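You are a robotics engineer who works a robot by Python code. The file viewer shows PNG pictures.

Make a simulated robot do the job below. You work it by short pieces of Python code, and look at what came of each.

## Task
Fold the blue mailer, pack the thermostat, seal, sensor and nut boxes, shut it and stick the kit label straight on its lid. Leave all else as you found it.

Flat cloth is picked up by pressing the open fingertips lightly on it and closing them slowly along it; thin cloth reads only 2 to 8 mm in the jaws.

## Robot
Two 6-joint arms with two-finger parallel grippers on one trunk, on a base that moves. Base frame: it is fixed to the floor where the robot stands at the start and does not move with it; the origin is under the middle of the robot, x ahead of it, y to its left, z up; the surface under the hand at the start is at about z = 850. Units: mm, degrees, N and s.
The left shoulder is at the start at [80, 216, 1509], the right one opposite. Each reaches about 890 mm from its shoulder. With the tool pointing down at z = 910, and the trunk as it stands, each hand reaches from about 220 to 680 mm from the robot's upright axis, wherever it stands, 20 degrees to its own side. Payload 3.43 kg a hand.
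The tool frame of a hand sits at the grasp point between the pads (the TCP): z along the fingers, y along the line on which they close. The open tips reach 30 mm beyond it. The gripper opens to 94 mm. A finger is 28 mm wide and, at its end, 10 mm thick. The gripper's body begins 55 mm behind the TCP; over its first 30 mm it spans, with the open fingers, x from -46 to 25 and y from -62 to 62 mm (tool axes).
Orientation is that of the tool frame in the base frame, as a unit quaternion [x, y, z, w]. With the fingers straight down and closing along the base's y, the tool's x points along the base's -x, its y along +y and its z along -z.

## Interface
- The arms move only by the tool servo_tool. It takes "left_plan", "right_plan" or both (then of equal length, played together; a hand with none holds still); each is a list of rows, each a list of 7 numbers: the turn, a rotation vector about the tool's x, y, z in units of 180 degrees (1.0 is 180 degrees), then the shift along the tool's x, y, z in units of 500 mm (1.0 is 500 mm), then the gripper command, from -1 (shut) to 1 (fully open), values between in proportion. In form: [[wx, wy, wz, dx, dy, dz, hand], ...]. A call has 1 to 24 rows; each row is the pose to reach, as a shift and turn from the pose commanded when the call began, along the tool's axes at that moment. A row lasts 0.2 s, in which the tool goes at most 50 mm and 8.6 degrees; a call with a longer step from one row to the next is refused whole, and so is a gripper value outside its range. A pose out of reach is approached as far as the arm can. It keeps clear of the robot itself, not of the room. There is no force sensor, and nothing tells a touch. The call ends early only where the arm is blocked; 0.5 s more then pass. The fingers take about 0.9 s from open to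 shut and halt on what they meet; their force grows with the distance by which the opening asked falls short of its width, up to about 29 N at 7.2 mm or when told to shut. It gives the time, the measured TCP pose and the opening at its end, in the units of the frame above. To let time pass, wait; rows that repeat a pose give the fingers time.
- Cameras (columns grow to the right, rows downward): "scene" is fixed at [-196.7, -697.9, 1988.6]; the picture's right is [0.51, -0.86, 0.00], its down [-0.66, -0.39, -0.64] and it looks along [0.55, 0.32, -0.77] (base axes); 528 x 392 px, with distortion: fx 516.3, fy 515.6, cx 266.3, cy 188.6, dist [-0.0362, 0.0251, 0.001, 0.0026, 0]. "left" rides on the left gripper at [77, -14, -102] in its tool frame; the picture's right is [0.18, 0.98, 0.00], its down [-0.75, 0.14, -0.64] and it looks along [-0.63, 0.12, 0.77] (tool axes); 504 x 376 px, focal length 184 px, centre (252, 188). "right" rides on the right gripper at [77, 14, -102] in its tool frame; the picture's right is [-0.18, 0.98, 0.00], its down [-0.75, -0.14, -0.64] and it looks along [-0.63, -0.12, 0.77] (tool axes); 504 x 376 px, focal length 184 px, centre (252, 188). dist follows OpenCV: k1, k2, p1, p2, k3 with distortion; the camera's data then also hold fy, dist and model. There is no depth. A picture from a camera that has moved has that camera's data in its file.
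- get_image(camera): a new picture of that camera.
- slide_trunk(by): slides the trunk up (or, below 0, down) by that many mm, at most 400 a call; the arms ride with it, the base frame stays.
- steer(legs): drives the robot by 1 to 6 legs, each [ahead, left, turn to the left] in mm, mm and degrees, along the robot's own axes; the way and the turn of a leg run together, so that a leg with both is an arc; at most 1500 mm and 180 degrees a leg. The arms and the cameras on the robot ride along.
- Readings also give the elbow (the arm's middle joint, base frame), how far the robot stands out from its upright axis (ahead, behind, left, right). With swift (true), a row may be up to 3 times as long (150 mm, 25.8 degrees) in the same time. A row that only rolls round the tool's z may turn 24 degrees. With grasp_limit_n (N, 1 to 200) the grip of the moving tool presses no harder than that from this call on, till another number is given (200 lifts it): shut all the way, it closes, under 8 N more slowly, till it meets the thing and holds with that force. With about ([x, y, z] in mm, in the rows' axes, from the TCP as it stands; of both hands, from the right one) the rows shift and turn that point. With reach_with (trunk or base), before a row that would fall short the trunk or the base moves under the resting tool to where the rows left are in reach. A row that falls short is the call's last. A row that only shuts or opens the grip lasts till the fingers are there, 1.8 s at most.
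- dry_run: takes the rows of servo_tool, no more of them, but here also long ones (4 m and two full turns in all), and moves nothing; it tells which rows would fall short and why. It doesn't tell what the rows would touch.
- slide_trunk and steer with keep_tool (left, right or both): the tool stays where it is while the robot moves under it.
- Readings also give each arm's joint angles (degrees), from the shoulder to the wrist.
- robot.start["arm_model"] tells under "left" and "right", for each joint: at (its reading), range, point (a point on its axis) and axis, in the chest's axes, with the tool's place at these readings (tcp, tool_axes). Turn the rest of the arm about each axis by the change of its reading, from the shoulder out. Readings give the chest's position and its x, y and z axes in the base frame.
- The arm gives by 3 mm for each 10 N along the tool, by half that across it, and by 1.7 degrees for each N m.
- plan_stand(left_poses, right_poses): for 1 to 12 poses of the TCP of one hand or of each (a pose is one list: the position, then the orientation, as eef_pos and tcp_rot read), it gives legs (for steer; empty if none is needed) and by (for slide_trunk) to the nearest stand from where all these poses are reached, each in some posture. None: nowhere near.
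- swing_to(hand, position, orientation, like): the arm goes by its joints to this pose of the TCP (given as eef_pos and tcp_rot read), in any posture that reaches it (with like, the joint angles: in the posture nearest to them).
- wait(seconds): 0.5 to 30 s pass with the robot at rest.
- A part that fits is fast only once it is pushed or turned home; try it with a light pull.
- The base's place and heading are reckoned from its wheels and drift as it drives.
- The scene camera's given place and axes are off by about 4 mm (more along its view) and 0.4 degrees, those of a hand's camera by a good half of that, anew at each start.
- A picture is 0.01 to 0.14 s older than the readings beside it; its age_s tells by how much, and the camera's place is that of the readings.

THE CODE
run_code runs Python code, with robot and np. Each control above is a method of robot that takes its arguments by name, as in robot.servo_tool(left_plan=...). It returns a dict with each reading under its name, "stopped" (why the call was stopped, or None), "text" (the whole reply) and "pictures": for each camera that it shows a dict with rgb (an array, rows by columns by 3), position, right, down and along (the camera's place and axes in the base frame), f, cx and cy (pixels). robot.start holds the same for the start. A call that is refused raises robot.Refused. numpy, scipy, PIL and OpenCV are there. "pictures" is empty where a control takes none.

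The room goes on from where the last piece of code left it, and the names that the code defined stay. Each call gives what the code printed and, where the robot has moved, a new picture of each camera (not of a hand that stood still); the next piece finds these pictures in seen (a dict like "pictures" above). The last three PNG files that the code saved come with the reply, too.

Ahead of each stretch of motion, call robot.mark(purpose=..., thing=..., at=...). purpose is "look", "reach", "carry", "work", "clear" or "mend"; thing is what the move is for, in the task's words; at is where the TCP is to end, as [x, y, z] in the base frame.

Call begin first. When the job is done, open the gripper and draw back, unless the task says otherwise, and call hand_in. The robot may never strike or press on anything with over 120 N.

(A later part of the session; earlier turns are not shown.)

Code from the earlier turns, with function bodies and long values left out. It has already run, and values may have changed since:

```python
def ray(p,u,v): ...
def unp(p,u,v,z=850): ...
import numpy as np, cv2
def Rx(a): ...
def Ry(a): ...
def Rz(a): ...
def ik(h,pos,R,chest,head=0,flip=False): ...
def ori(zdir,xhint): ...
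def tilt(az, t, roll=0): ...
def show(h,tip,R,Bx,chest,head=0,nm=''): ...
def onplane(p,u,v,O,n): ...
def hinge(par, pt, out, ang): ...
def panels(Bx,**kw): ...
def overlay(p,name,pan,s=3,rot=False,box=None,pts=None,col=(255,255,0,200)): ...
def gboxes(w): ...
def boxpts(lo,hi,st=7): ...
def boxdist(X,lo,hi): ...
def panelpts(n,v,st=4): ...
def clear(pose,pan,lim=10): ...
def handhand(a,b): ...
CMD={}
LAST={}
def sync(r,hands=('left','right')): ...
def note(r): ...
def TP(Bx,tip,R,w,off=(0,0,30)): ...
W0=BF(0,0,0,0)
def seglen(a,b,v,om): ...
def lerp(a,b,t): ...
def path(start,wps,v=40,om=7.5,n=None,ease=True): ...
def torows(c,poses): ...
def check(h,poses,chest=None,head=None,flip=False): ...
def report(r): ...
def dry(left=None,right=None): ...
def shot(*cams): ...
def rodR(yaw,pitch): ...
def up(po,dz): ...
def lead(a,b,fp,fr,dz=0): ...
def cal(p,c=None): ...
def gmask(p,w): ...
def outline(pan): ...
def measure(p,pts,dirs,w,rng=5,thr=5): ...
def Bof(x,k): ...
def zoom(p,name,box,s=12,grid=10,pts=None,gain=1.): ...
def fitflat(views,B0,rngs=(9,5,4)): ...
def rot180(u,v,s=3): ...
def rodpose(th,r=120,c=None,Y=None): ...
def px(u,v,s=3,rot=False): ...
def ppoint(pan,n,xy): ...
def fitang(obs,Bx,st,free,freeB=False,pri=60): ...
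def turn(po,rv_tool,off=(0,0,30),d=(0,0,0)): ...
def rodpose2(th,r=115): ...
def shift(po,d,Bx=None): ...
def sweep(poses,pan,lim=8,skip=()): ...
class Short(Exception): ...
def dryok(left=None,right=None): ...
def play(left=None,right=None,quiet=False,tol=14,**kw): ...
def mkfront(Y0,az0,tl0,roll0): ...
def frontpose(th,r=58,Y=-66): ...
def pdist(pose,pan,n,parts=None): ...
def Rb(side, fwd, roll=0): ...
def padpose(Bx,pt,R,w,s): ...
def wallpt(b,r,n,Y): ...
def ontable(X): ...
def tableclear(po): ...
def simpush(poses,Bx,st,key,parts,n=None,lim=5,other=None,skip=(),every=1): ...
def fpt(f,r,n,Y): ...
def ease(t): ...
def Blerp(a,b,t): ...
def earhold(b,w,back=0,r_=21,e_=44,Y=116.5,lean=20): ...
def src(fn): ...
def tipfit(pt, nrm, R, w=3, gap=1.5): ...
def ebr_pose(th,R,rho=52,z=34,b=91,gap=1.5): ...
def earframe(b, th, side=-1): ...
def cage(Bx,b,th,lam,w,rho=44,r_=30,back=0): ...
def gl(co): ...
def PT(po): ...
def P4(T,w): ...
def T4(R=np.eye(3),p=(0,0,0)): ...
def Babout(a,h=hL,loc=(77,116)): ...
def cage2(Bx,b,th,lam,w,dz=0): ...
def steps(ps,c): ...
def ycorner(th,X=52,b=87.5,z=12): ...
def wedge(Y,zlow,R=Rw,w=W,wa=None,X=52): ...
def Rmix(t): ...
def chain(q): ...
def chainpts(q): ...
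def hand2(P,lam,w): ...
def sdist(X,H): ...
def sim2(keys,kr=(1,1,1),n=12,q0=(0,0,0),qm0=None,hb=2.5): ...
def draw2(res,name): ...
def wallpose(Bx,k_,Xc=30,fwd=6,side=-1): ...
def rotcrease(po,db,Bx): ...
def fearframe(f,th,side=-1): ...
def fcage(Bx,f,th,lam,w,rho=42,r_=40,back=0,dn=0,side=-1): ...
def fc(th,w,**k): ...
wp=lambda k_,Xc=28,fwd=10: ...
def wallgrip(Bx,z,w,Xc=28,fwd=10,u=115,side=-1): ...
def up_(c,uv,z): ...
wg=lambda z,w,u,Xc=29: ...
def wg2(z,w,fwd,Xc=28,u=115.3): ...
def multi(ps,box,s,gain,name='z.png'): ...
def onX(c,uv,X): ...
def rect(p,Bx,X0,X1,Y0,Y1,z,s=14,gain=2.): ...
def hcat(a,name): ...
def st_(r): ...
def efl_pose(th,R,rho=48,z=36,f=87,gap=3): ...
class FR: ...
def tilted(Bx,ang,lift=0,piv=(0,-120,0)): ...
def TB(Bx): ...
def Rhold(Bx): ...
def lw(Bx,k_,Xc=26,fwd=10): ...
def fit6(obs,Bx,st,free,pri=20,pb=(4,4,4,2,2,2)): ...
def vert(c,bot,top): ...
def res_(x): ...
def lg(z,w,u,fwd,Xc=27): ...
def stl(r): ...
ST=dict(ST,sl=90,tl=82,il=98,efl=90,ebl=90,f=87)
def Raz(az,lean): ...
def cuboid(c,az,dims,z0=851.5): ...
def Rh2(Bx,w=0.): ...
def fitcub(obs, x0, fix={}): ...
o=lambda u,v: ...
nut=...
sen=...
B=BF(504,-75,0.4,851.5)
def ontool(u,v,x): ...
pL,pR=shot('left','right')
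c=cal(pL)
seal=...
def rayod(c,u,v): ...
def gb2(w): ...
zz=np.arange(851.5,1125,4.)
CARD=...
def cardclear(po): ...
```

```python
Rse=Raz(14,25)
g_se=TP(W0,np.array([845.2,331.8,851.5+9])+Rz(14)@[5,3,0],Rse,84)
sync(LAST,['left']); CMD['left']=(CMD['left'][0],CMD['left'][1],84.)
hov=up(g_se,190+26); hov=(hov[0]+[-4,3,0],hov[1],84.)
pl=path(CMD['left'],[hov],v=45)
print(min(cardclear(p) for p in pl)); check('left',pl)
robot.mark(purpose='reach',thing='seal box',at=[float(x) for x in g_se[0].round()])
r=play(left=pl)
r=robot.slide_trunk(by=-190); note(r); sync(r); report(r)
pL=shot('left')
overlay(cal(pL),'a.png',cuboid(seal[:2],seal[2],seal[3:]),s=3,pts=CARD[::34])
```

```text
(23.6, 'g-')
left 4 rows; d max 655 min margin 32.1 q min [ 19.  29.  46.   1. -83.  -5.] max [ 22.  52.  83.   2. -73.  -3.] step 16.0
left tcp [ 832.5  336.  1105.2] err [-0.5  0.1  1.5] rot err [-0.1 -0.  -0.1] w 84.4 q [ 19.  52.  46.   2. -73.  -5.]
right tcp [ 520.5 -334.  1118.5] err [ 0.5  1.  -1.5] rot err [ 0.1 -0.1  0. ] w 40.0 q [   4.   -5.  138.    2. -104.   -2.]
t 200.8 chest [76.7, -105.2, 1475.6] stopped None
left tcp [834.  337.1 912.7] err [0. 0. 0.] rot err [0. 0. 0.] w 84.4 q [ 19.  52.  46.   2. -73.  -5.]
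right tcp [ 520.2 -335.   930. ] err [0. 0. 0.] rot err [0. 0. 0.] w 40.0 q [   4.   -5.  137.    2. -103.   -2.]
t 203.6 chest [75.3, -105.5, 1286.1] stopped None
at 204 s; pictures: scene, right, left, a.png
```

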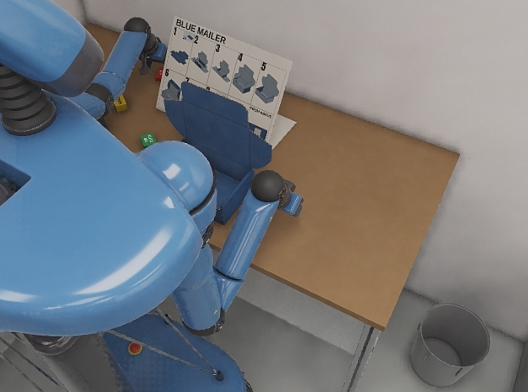

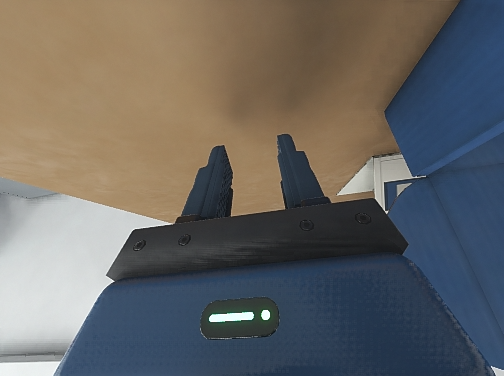

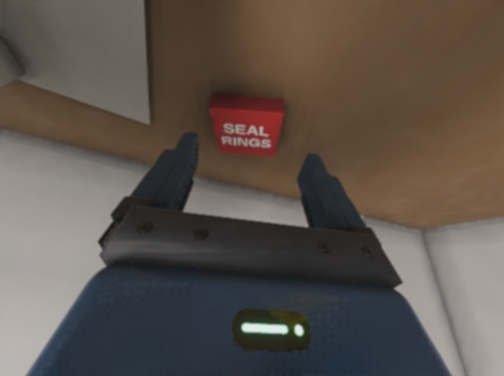

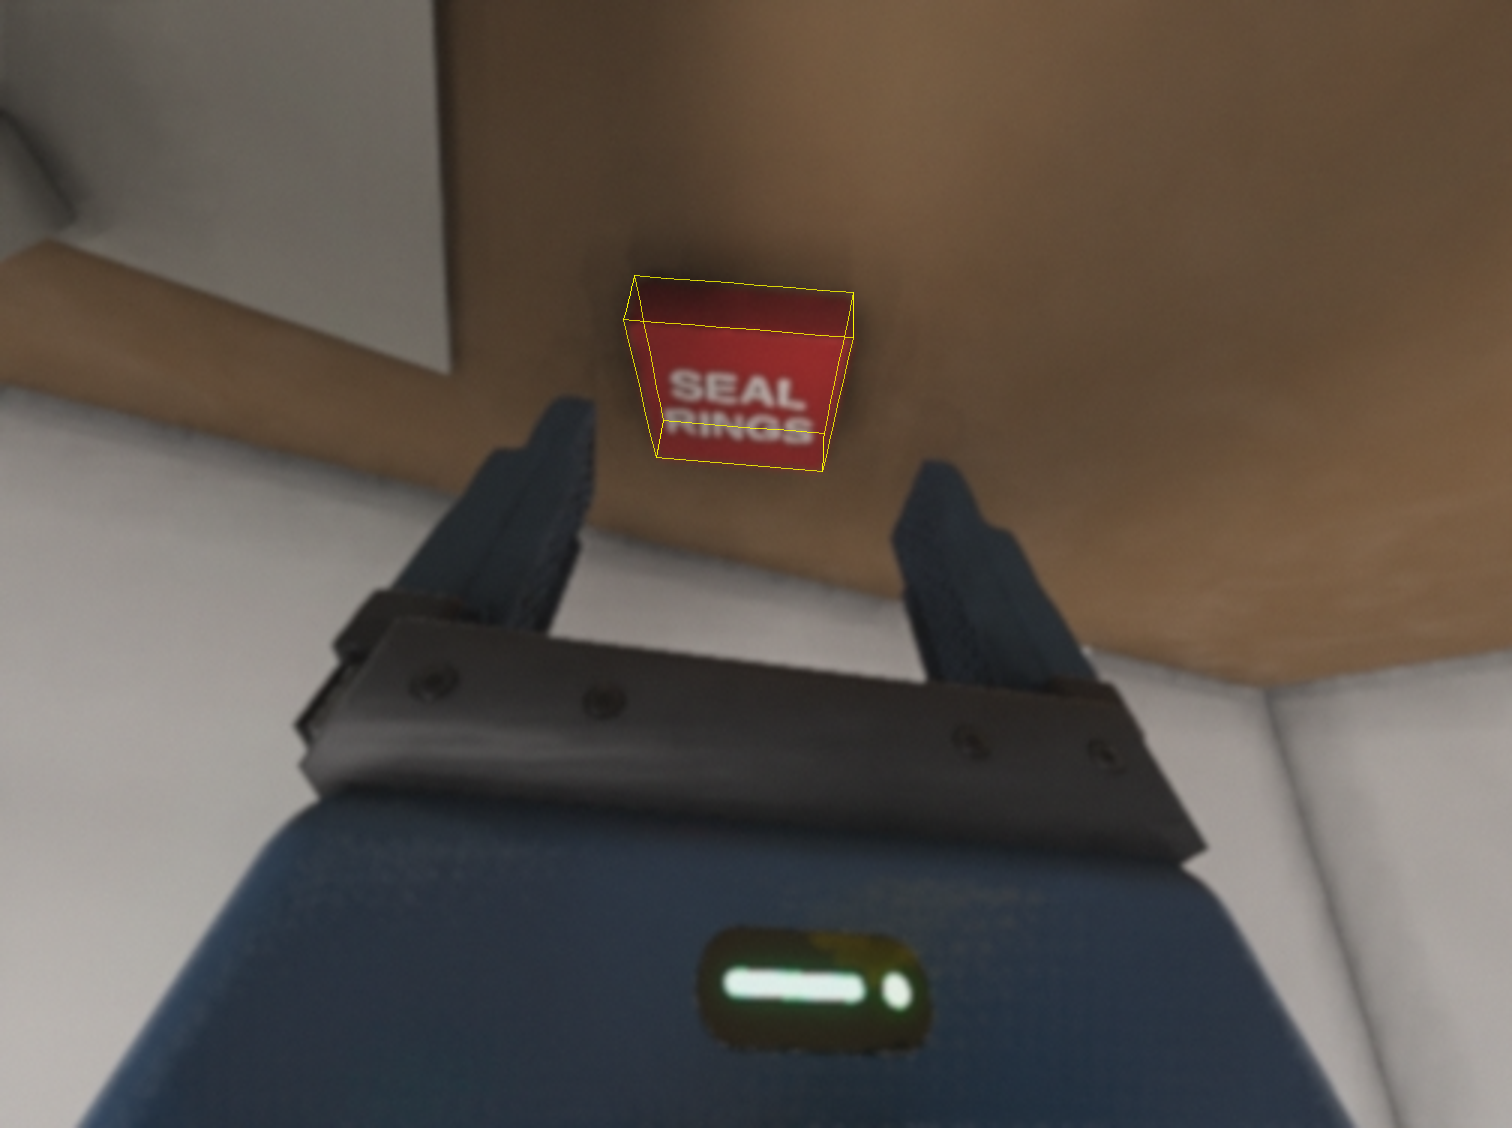

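```python
CMD['left']=(CMD['left'][0],CMD['left'][1],84.)
g=(g_se[0],g_se[1],76.)
pl=path(CMD['left'],[g],n=2)
r=play(left=pl,quiet=True)
r=play(left=[(g[0],g[1],0.)],grasp_limit_n=14)
pL=shot('left')
overlay(cal(pL),'a.png',cuboid(seal[:2],seal[2],seal[3:]),s=3,box=(130,60,380,260))
```

```text
left tcp [834.3 331.8 888.3] err [-2.7 -1.1  0.6] rot err [0.1 0.4 0. ] w 53.7 q [ 18.  53.  39.   2. -68.  -5.]
right tcp [ 521.4 -335.1  928.9] err [ 1.2 -0.1 -1.1] rot err [0. 0. 0.] w 40.0 q [   4.   -5.  137.    2. -103.   -2.]
t 206.4 chest [75.7, -105.5, 1286.0] stopped None
at 206 s; pictures: scene, left, a.png
```

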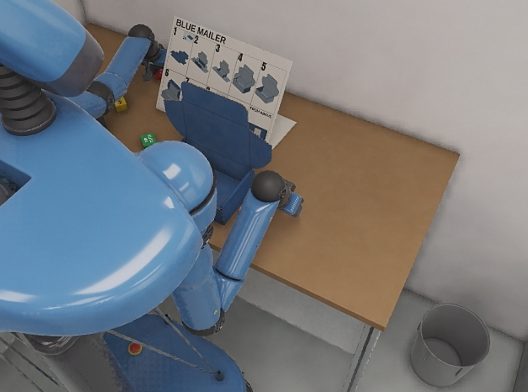

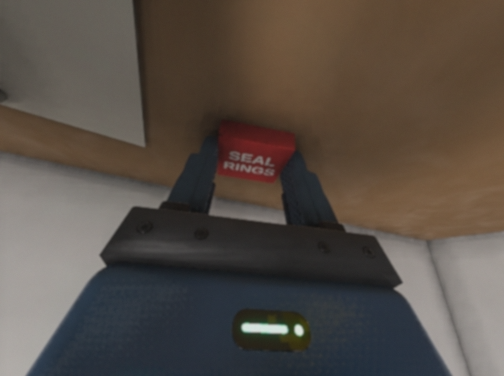

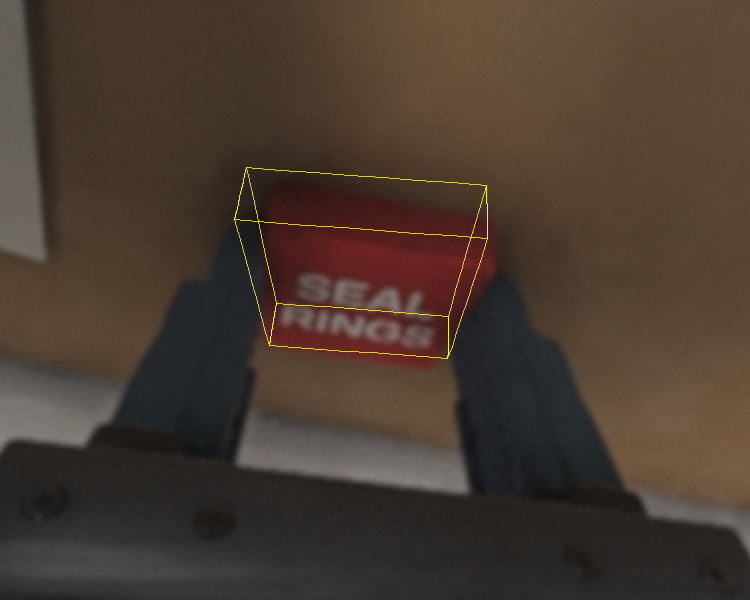

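```python
zSE=LAST['left_eef_pos'][2]; pSE0=pL
robot.mark(purpose='carry',thing='seal box',at=[520,-125,891])
r=robot.slide_trunk(by=189); note(r); sync(r); report(r)
pL=shot('left')
zoom(pL,'a.png',(195,105,315,200),s=10,gain=1.6)
```

```text
left tcp [ 835.3  331.3 1076.7] err [0. 0. 0.] rot err [0. 0. 0.] w 53.7 q [ 18.  53.  40.   2. -68.  -5.]
right tcp [ 520.6 -336.1 1118. ] err [0. 0. 0.] rot err [0. 0. 0.] w 40.0 q [   4.   -5.  138.    2. -104.   -2.]
t 209.4 chest [76.0, -105.4, 1472.8] stopped None
at 209 s; pictures: scene, right, left, a.png
```

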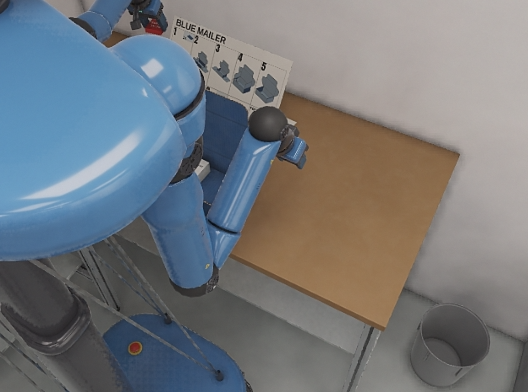

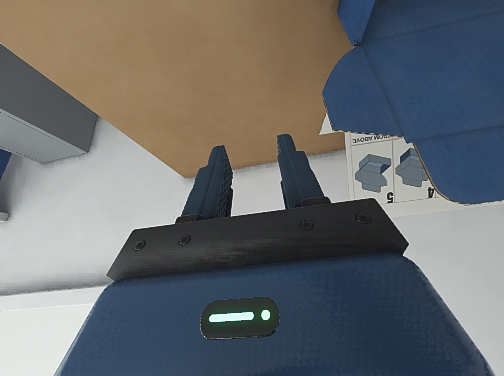

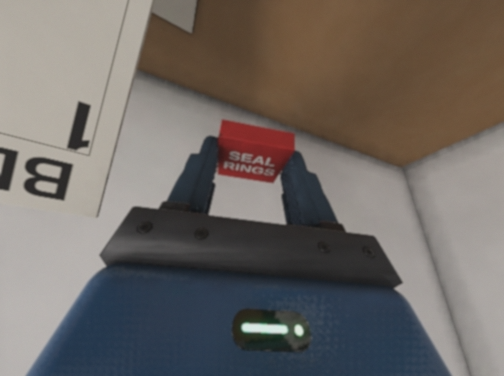

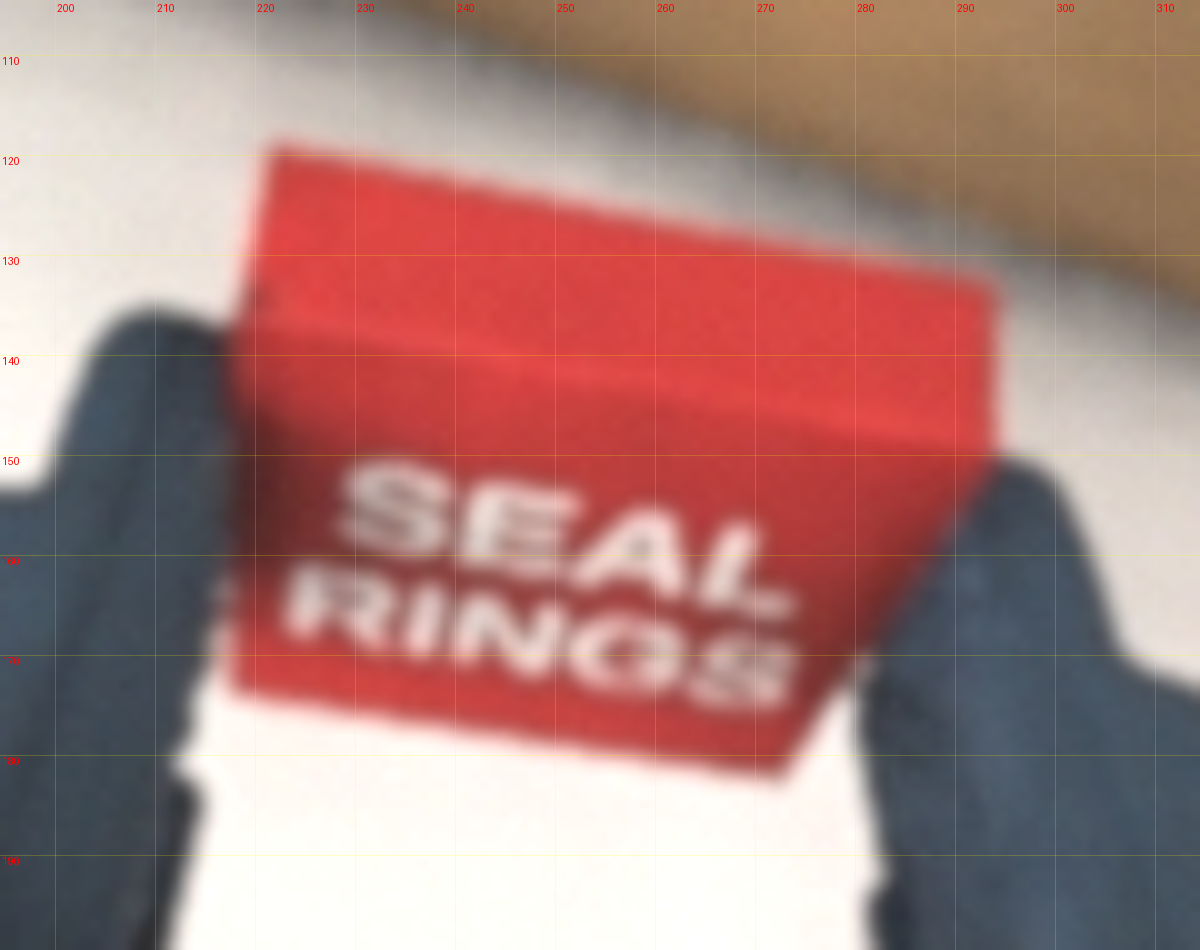

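```python
c=dict(cal(pL)); c['position']=np.array(c['position'])-[0,0,LAST['left_eef_pos'][2]-zSE]
s2=fitcub([(c,(-1,-1,1),o(217.3,137)),(c,(-1,1,1),o(294.5,150)),(c,(1,1,1),o(273,183.3)),(c,(1,-1,1),o(217,174)),(c,(-1,-1,0),o(221.5,118.3)),(c,(-1,1,0),o(294.5,132.5))],[845,332,14,55,55,15])
offS=Rz(-14)@np.r_[s2[:2]-np.array(LAST['left_eef_pos'][:2]),0]; print(offS)
CMD['left']=(CMD['left'][0],CMD['left'][1],54.); CMD['right']=(CMD['right'][0],CMD['right'][1],40.)
Rp=Raz(0.4,25)
pos=B.w([37,-52,0])-offS; pos[2]=zSE+3.2
Lp=(pos,Rp,54.)
wps=[(np.array([700,320,1070.]),Raz(13,25),54.),(np.array([560,220,1050.]),Raz(9,25),54.),(np.array([495,80,1025.]),Raz(3,25),54.),(np.array([495,-50,1005.]),Rp,54.),(pos+[-12,8,92],Rp,54.)]
pl=path(CMD['left'],wps,v=47)
pl2=path(pl[-1],[(pos+[-2,0,40],Rp,54.),Lp],v=34)
pan=panels(B,**ST)
print(pos,len(pl),len(pl2),sweep(pl+pl2,pan,lim=25),min(cardclear(p) for p in pl))
check('left',pl+pl2); print(min(handhand(a,CMD['right']) for a in pl+pl2))
```

```text
[849.1 332.9  13.3  52.7  54.   16.5] res [ 0.4 -0.5  0.1  0.4  0.4 -0.3 -0.2  0.4 -0.3  0.  -0.5 -0.1]
[13.80532948 -1.84210612  0.        ]
[ 527.55679439 -124.89832005  891.5       ] 16 4 {'g-/tr': (18.8, 18), 'g-/ir': (18.8, 18), 'f+/base': (4.5, 19), 'f-/base': (4.5, 19), 'cam/f': (7.5, 19), 'g-/efr': (22.9, 19), 'body/efr': (9.7, 19), 'g-/ebr': (22.2, 18), 'g-/sr': (24.7, 18), 'body/sr': (6.0, 19), 'body/tr': (1.3, 19), 'f-/ir': (24.3, 18), 'body/ir': (1.3, 19), 'body2/sr': (23.1, 19), 'body2/tr': (21.9, 19), 'body2/ir': (21.9, 19)} (32.2, 'g-')
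left 20 rows; d max 642 min margin 19.3 q min [-40. -13.  53. -17. -95.  -8.] max [ 21.  46. 128.   4. -71.  43.] step 16.0
(99.7, 'wrist/body2')
at 209 s; pictures: none, as the robot has not moved
```

```python
pl=path(CMD['left'],wps+[(pos+[-2,0,40],Rp,54.),Lp],v=45)
pl=pl[:-1]+[up(Lp,7),Lp]
pl=[(p,R,0.) for p,R,w in pl]
print([np.round(p[0]) for p in pl[-7:]])
r=play(left=pl)
pL=shot('left')
overlay(cal(pL),'a.png',panels(B,**ST),s=3)
```

```text
[array([ 495.,  -17., 1010.]), array([ 498.,  -61., 1002.]), array([ 511., -102.,  988.]), array([ 521., -121.,  956.]), array([ 527., -125.,  912.]), array([ 528., -125.,  898.]), array([ 528., -125.,  892.])]
left tcp [ 529.2 -124.5  893.5] err [1.6 0.4 2. ] rot err [-0.2 -0.4  0.1] w 53.7 q [-40.   3.  88. -17. -71.  43.]
right tcp [ 520.7 -336.1 1118.2] err [0.1 0.  0.2] rot err [0. 0. 0.] w 40.0 q [   4.   -5.  138.    2. -104.   -2.]
t 213.6 chest [75.8, -105.7, 1472.9] stopped None
at 214 s; pictures: scene, left, a.png
```

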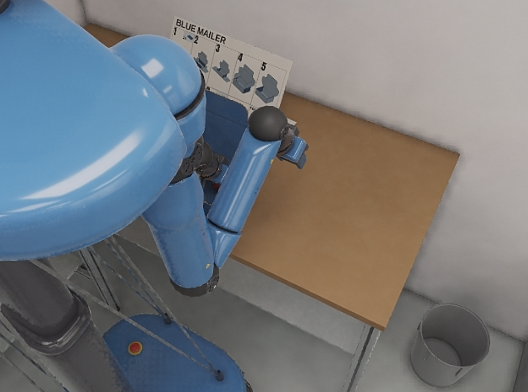

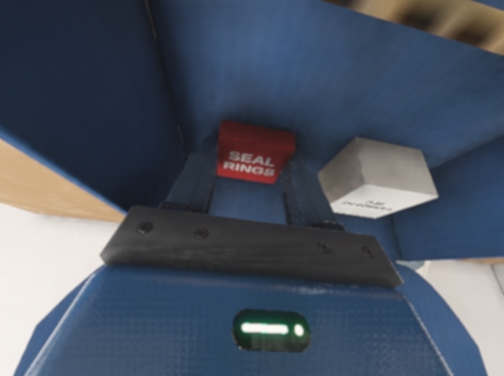

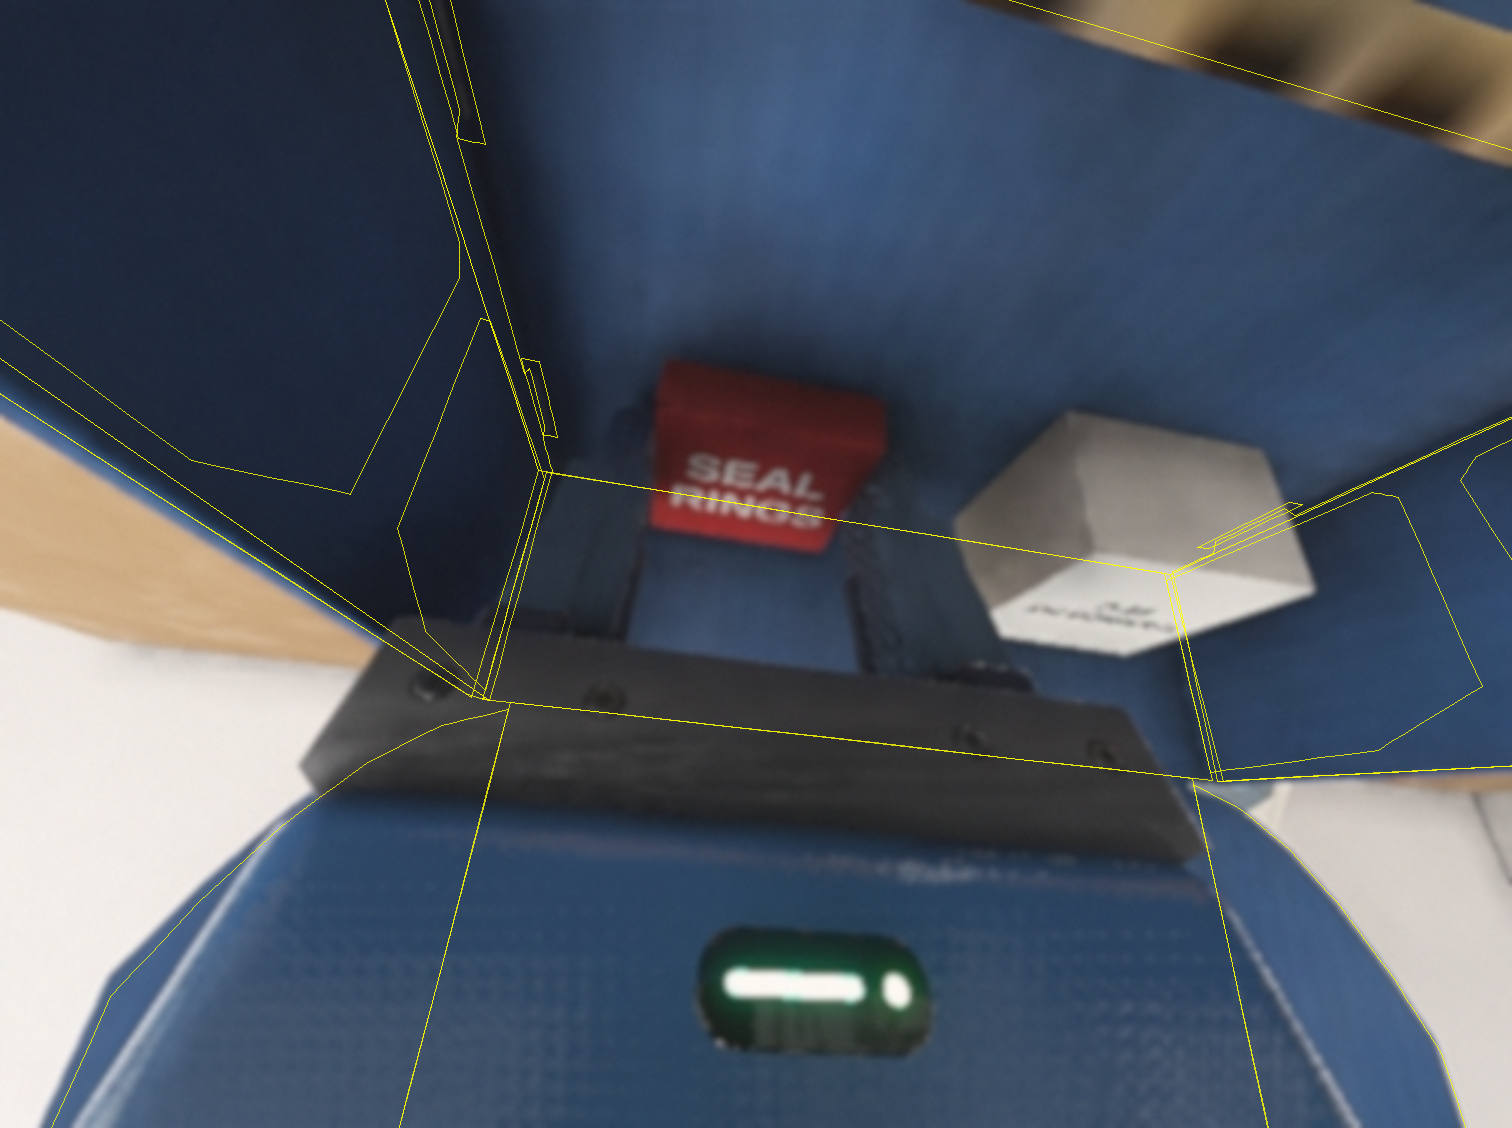

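```python
sync(LAST,['left']); L0=(CMD['left'][0],CMD['left'][1],54.); CMD['left']=L0
Lo=(L0[0]-[0,0,1],L0[1],66.)
Rsn=Raz(54.8,8)
g_sn=TP(W0,np.array([656.4,375,851.5+8])+Rz(54.8)@[1,0,0],Rsn,60)
hov=(g_sn[0]-Rsn[:,2]*52,Rsn,66.)
wps=[(L0[0]+[-4,2,55],L0[1],66.),(np.array([505,-90,995.]),Raz(4,23),66.),(np.array([480,10,1010.]),Raz(14,18),66.),(np.array([500,150,1010.]),Raz(30,13),66.),(np.array([600,295,985.]),Raz(47,9),66.),hov]
pl=path(Lo,wps,v=47)
print(len(pl),sweep([Lo]+pl,pan,lim=20),min(cardclear(p) for p in pl)); check('left',pl+[g_sn])
DISP=np.array([np.array([541,326,0])+Rz(-15.3)@np.array([-a,b,0])+[0,0,z] for a in np.arange(0,150,6.) for b in np.arange(0,115,6.) for z in (900,925,935)])
def dispclear(po):
    X=(DISP-po[0])@po[1]
    return min((round(float(boxdist(X,lo,hi).min()),1),g) for g,(lo,hi) in gb2(po[2]).items())
print(min(dispclear(p) for p in pl+[g_sn]))
dryok(left=[Lo]+pl)
```

```text
15 {'f+/base': (5.6, 0), 'f-/base': (5.9, 0), 'cam/f': (7.1, 0), 'g-/efr': (18.1, 0), 'body/efr': (11.2, 0), 'g-/ebr': (16.6, 0), 'g-/sr': (19.1, 0), 'body/sr': (6.8, 0), 'g-/tr': (13.3, 0), 'body/tr': (2.2, 0), 'f-/ir': (18.6, 0), 'g-/ir': (13.1, 0), 'body/ir': (2.1, 0)} (83.7, 'f-')
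left 16 rows; d max 660 min margin 12.0 q min [ -40.   -9.   43.  -16. -103.   24.] max [ 26.  35. 123.  -4. -71.  41.] step 17.0
(30.8, 'f+')
at 214 s; pictures: scene
```

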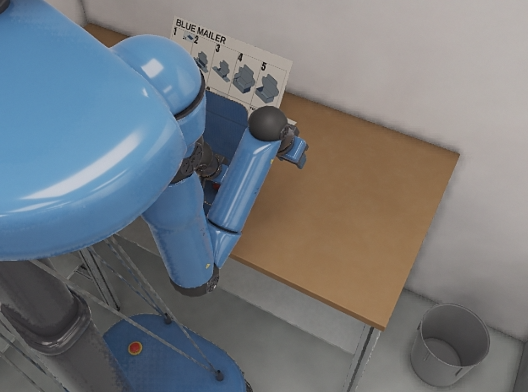

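```python
robot.mark(purpose='clear',thing='seal box',at=[505,-90,995])
r=play(left=[Lo],quiet=True)
robot.mark(purpose='reach',thing='sensor box',at=[float(x) for x in g_sn[0].round()])
r=play(left=pl)
pL=shot('left')
overlay(cal(pL),'a.png',cuboid(sen[:2],sen[2],sen[3:]),s=3)
```

```text
left tcp [652.2 366.  940.8] err [ 1.8 -0.5  0.1] rot err [-0.3  0.3 -0. ] w 65.7 q [ 25.  31.  59.  -4. -83.  29.]
right tcp [ 520.8 -335.7 1118.3] err [0.2 0.4 0.3] rot err [-0.1  0.  -0. ] w 40.0 q [   4.   -5.  138.    2. -104.   -2.]
t 217.8 chest [75.8, -105.2, 1472.9] stopped None
at 218 s; pictures: scene, left, a.png
```

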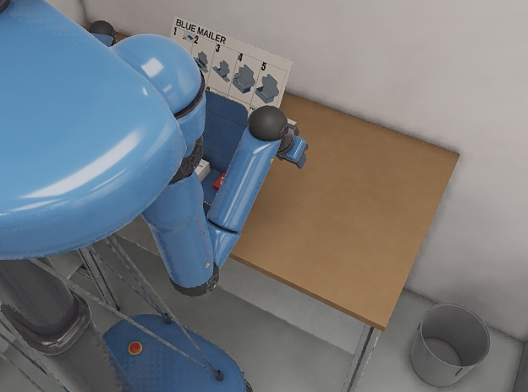

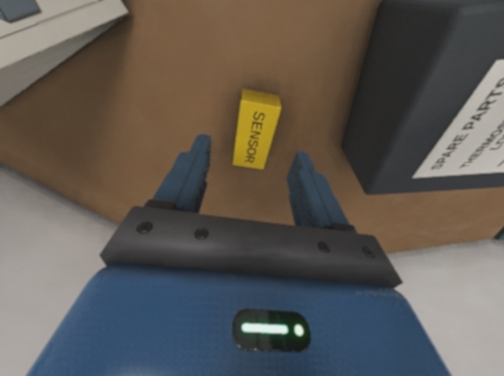

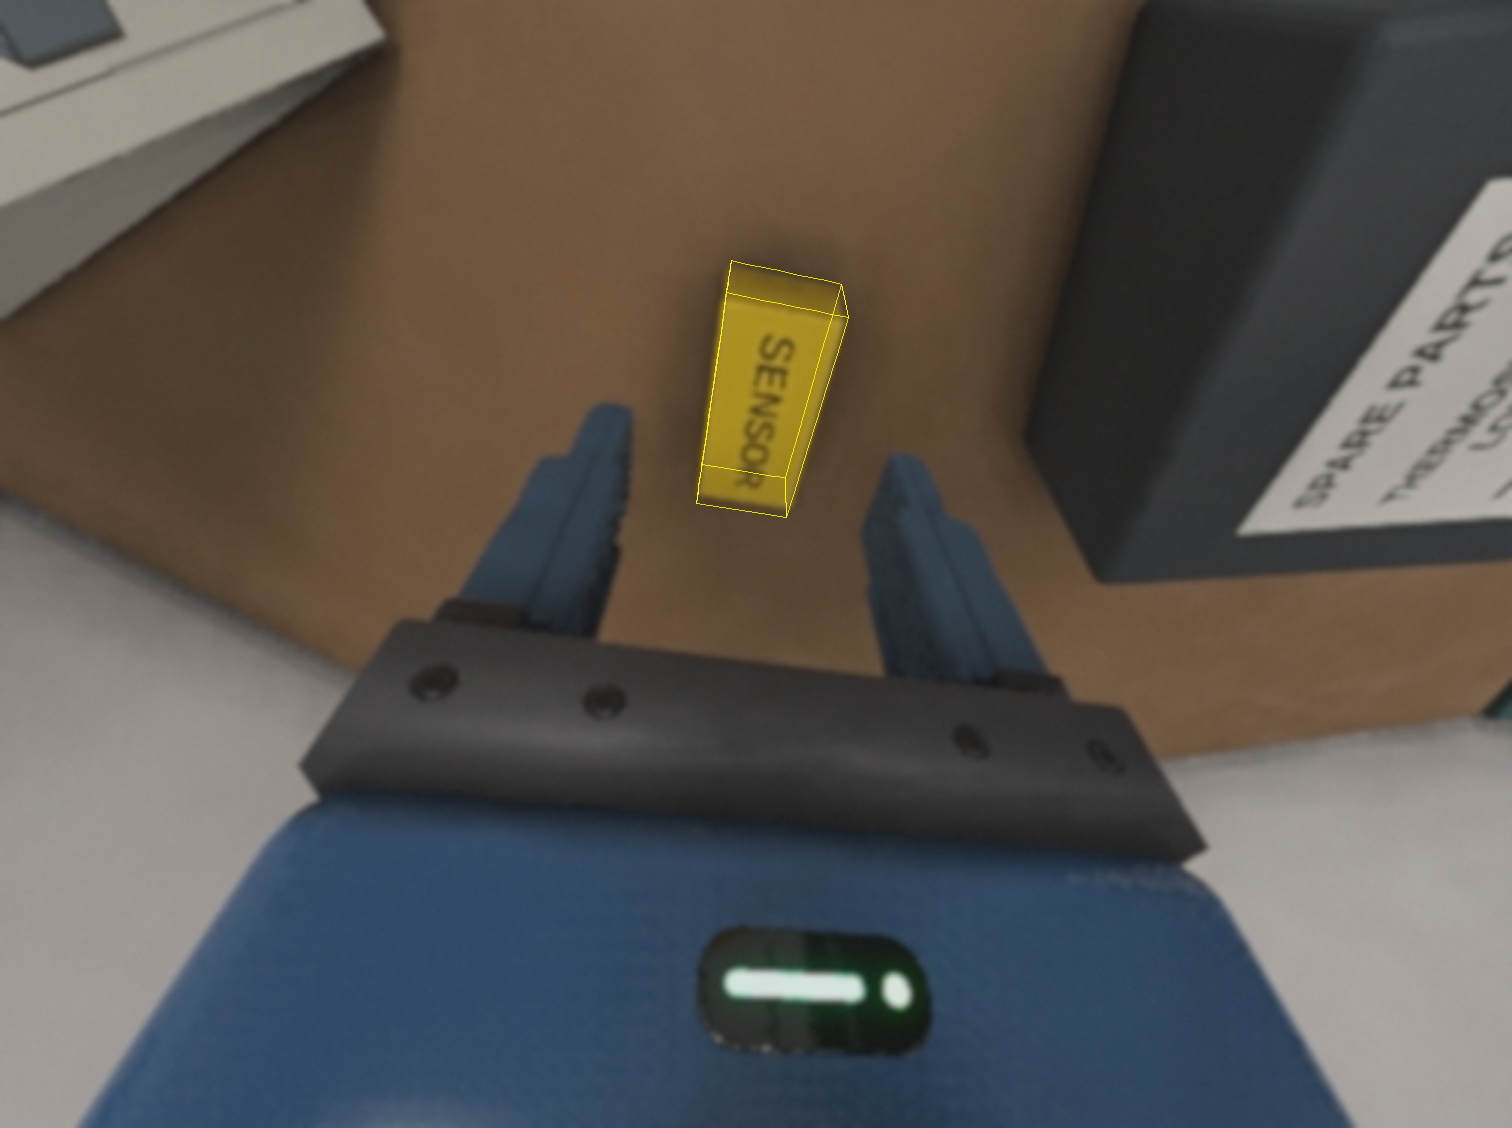

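```python
c=cal(pL); pLab1=pL
print(vert(c,px(1027,443),px(1103,582)))
print(unp(c,*px(1027,443),851.5),unp(c,*px(1140,0),851.5))
for z in (918,922,926): print(z,unp(c,*px(1103,582),z).round(),unp(c,*px(1390,25),z).round(),'label',unp(c,*px(1235,535),z).round(),unp(c,*px(1490,180),z).round(),unp(c,*px(1511,516),z).round())
print(c['position'])
```

```text
(array([572.50928042, 438.77398294, 851.        ]), array([571.76408354, 438.58207283, 922.27618057]))
[572.61889135 438.33983122 851.5       ] [539.07610027 322.06501991 851.5       ]
918 [570. 445. 918.] [533. 325. 918.] label [537. 437. 918.] [511. 356. 918.] [471. 457. 918.]
922 [572. 439. 922.] [536. 323. 922.] label [539. 431. 922.] [515. 353. 922.] [476. 451. 922.]
926 [573. 433. 926.] [539. 322. 926.] label [542. 426. 926.] [518. 350. 926.] [481. 445. 926.]
[ 612.17354087  281.67005823 1031.93205641]
at 218 s; pictures: none, as the robot has not moved
```

```python
sync(LAST,['left']); CMD['left']=(CMD['left'][0],CMD['left'][1],66.)
g=(g_sn[0]+[0.5,-0.5,0],Rsn,52.)
r=play(left=path(CMD['left'],[g],n=3),quiet=True)
r=play(left=[(g[0],g[1],0.)],grasp_limit_n=14)
pL=shot('left')
overlay(cal(pL),'a.png',cuboid(sen[:2],sen[2],sen[3:]),s=3,box=(130,30,380,260))
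sync(LAST,['left']); L0=(CMD['left'][0],CMD['left'][1],36.); CMD['left']=L0
offN=Rz(-54.8)@np.r_[sen[:2]-L0[0][:2],0]; print(offN)
Rp=Raz(90.4,8)
pos=B.w([-31,-46,0])-Rz(90.4)@[offN[0],0,0]; pos[2]=L0[0][2]+3.2
Lp=(pos,Rp,36.)
wps=[(L0[0]+[-6,-10,60],L0[1],36.),(np.array([600,285,985.]),Raz(58,8),36.),(np.array([500,140,995.]),Raz(68,8),36.),(np.array([474,10,995.]),Raz(82,8),36.),(pos+[0,28,100],Raz(89,8),36.),(pos+[0,3,55],Rp,36.),Lp]
pl=path(L0,wps,v=45); pl=pl[:-1]+[up(Lp,7),Lp]
print(pos,len(pl),sweep(pl,pan,lim=25),min(dispclear(p) for p in pl))
Q=check('left',pl); print(min(handhand(a,CMD['right']) for a in pl))
print([np.round(p[0]) for p in pl])
```

```text
left tcp [654.6 372.5 888.1] err [-0.5  0.6 -1.1] rot err [-0.  -0.3 -0. ] w 32.9 q [ 26.  35.  43.  -4. -70.  30.]
right tcp [ 520.8 -335.8 1118.3] err [0.2 0.3 0.3] rot err [-0.1  0.  -0. ] w 40.0 q [   4.   -5.  138.    2. -104.   -2.]
t 220.3 chest [75.8, -105.3, 1472.9] stopped None
[3.0812734  0.01287989 0.        ]
[ 473.34340459 -124.29649639  891.3       ] 18 {'f+/f': (17.2, 17), 'g+/f': (13.0, 17), 'f+/base': (5.7, 17), 'f-/base': (5.7, 17), 'body/f': (14.0, 17)} (46.5, 'f+')
left 18 rows; d max 644 min margin 0.1 q min [ -40.   -2.   52.   -9. -115.   29.] max [ 26.  32. 115.  -4. -77. 129.] step 13.0
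(67.7, 'wrist/body')
[array([652., 369., 911.]), array([646., 359., 950.]), array([625., 325., 966.]), array([604., 292., 982.]), array([581., 257., 987.]), array([557., 222., 989.]), array([532., 187., 992.]), array([508., 152., 994.]), array([494., 112., 995.]), array([486.,  71., 995.]), array([478.,  29., 995.]), array([474., -13., 994.]), array([474., -56., 993.]), array([473., -97., 989.]), array([ 473., -118.,  952.]), array([ 473., -123.,  910.]), array([ 473., -124.,  898.]), array([ 473., -124.,  891.])]
at 220 s; pictures: scene, left, a.png
```

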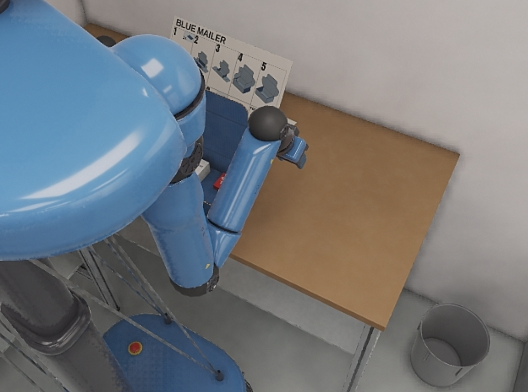

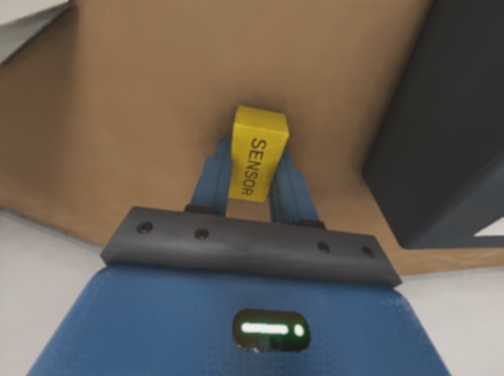

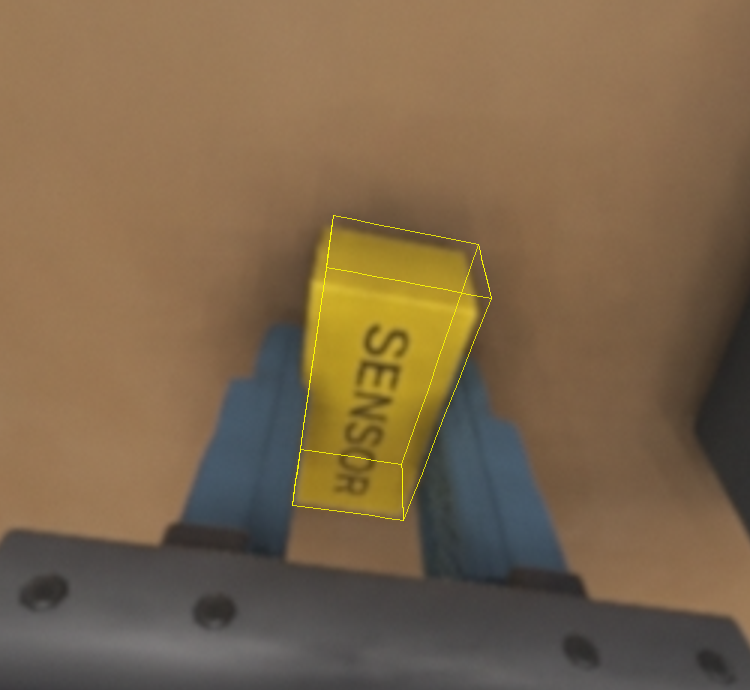

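```python
ex=lambda a: Ry(-a)
wps=[(L0[0]+[-6,-10,60],L0[1],36.),(np.array([600,285,985.]),Raz(58,8),36.),(np.array([505,140,992.]),ex(5)@Raz(68,8),36.),(np.array([478,10,992.]),ex(8)@Raz(82,8),36.),(pos+[0,28,98],ex(8)@Raz(89,8),36.),(pos+[0,3,55],ex(3)@Rp,36.),Lp]
pl=path(L0,wps,v=45); pl=pl[:-1]+[up(Lp,7),Lp]
sw=sweep(pl,pan,lim=25); print(sw); Q=check('left',pl)
assert Q[:,4].min()>-112 and min(v[0] for k,v in sw.items() if 'base' not in k)>8
robot.mark(purpose='carry',thing='sensor box',at=[float(x) for x in pos.round()])
r=play(left=[(p,R,0.) for p,R,w in pl])
pL=shot('left')
overlay(cal(pL),'a.png',panels(B,**ST),s=3)
```

```text
{'f+/f': (17.2, 17), 'g+/f': (13.0, 17), 'f+/base': (5.7, 17), 'f-/base': (5.7, 17), 'body/f': (14.0, 17)}
left 18 rows; d max 644 min margin 6.4 q min [ -40.   -5.   52.  -12. -109.   29.] max [ 26.  32. 117.  -4. -77. 129.] step 13.0
left tcp [ 471.7 -125.5  890.1] err [-1.6 -1.2 -1.2] rot err [ 0.1 -0.2  0.2] w 32.9 q [-40.   9.  82.  -6. -97. 130.]
right tcp [ 519.9 -334.9 1118.6] err [-0.7  1.2  0.6] rot err [-0.1  0.  -0. ] w 40.0 q [   4.   -5.  138.    2. -104.   -2.]
t 224.3 chest [74.8, -105.6, 1472.1] stopped None
at 224 s; pictures: scene, left, a.png
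```

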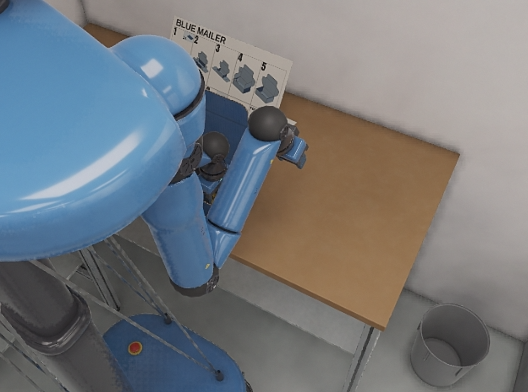

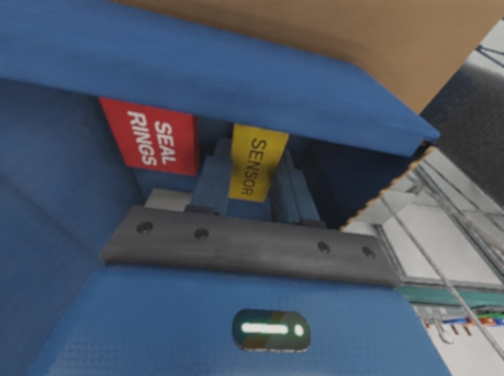

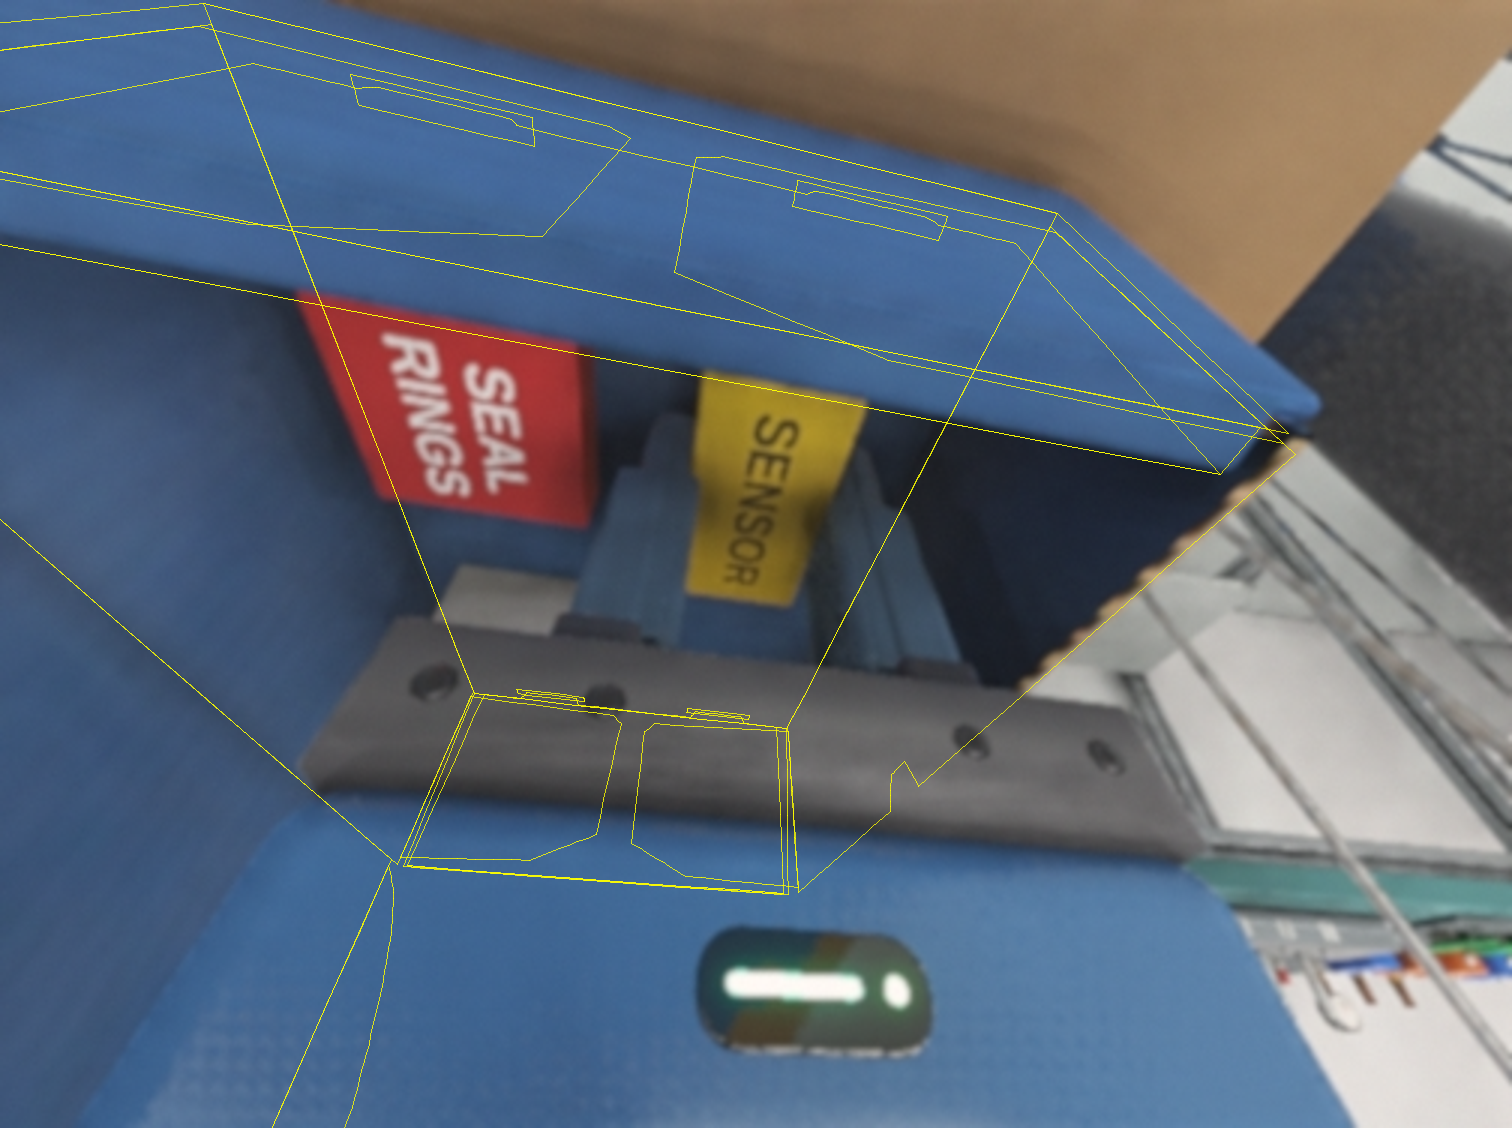

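```python
sync(LAST,['left']); L0=(CMD['left'][0],CMD['left'][1],33.); CMD['left']=L0
Lo=(L0[0],L0[1],45.)
Rnu=Raz(-35.2,10)
g_nu=TP(W0,np.array([565,176,851.5+6.5])+Rz(-35.2)@[1,0,0],Rnu,68)
hov=(g_nu[0]-Rnu[:,2]*46,Rnu,76.)
wps=[(L0[0]+[1,0,50],ex(2)@Raz(88,8),45.),(L0[0]+[2,20,92],ex(8)@Raz(72,8),47.),(np.array([478,-10,990.]),ex(8)@Raz(35,8),56.),(np.array([495,100,985.]),ex(3)@Raz(-5,10),68.),(np.array([535,165,965.]),Raz(-28,10),74.),hov]
pl=path(Lo,wps,v=45,om=8.3)
sw=sweep([Lo]+pl+[g_nu],pan,lim=25); print(len(pl),sw,min(dispclear(p) for p in pl+[g_nu])); Q=check('left',pl+[g_nu])
print(min(handhand(a,CMD['right']) for a in pl))
assert Q[:,4].min()>-112 and min(v[0] for k,v in sw.items() if 'base' not in k)>5
robot.mark(purpose='clear',thing='sensor box',at=[474,-105,982])
r=play(left=[Lo],quiet=True)
robot.mark(purpose='reach',thing='nut box',at=[float(x) for x in g_nu[0].round()])
r=play(left=pl)
pL=shot('left')
overlay(cal(pL),'a.png',{**cuboid(nut[:2],nut[2],nut[3:]),**panels(B,**ST)},s=3)
```

```text
18 {'f+/base': (4.6, 0), 'f-/base': (4.7, 0), 'f+/f': (11.1, 0), 'g+/f': (6.9, 0), 'body/f': (12.6, 0), 'f-/sl': (24.4, 13), 'f-/tl': (24.4, 13), 'f-/il': (24.7, 13)} (65.4, 'cam')
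left 19 rows; d max 546 min margin 9.6 q min [ -41.   -9.   87.  -13. -105.  -48.] max [ 14.   9. 119.   8. -85. 128.] step 12.0
(63.7, 'wrist/body2')
left tcp [555.1 182.6 932.7] err [ 0.1 -0.4 -0.1] rot err [ 0.2  0.4 -0.2] w 76.2 q [ 14.   5.  96.   7. -94. -48.]
right tcp [ 520.2 -335.4 1118.3] err [-0.4  0.7  0.3] rot err [0. 0. 0.] w 40.0 q [   4.   -5.  138.    2. -104.   -2.]
t 229.6 chest [74.6, -105.6, 1473.2] stopped None
at 230 s; pictures: scene, left, a.png
```

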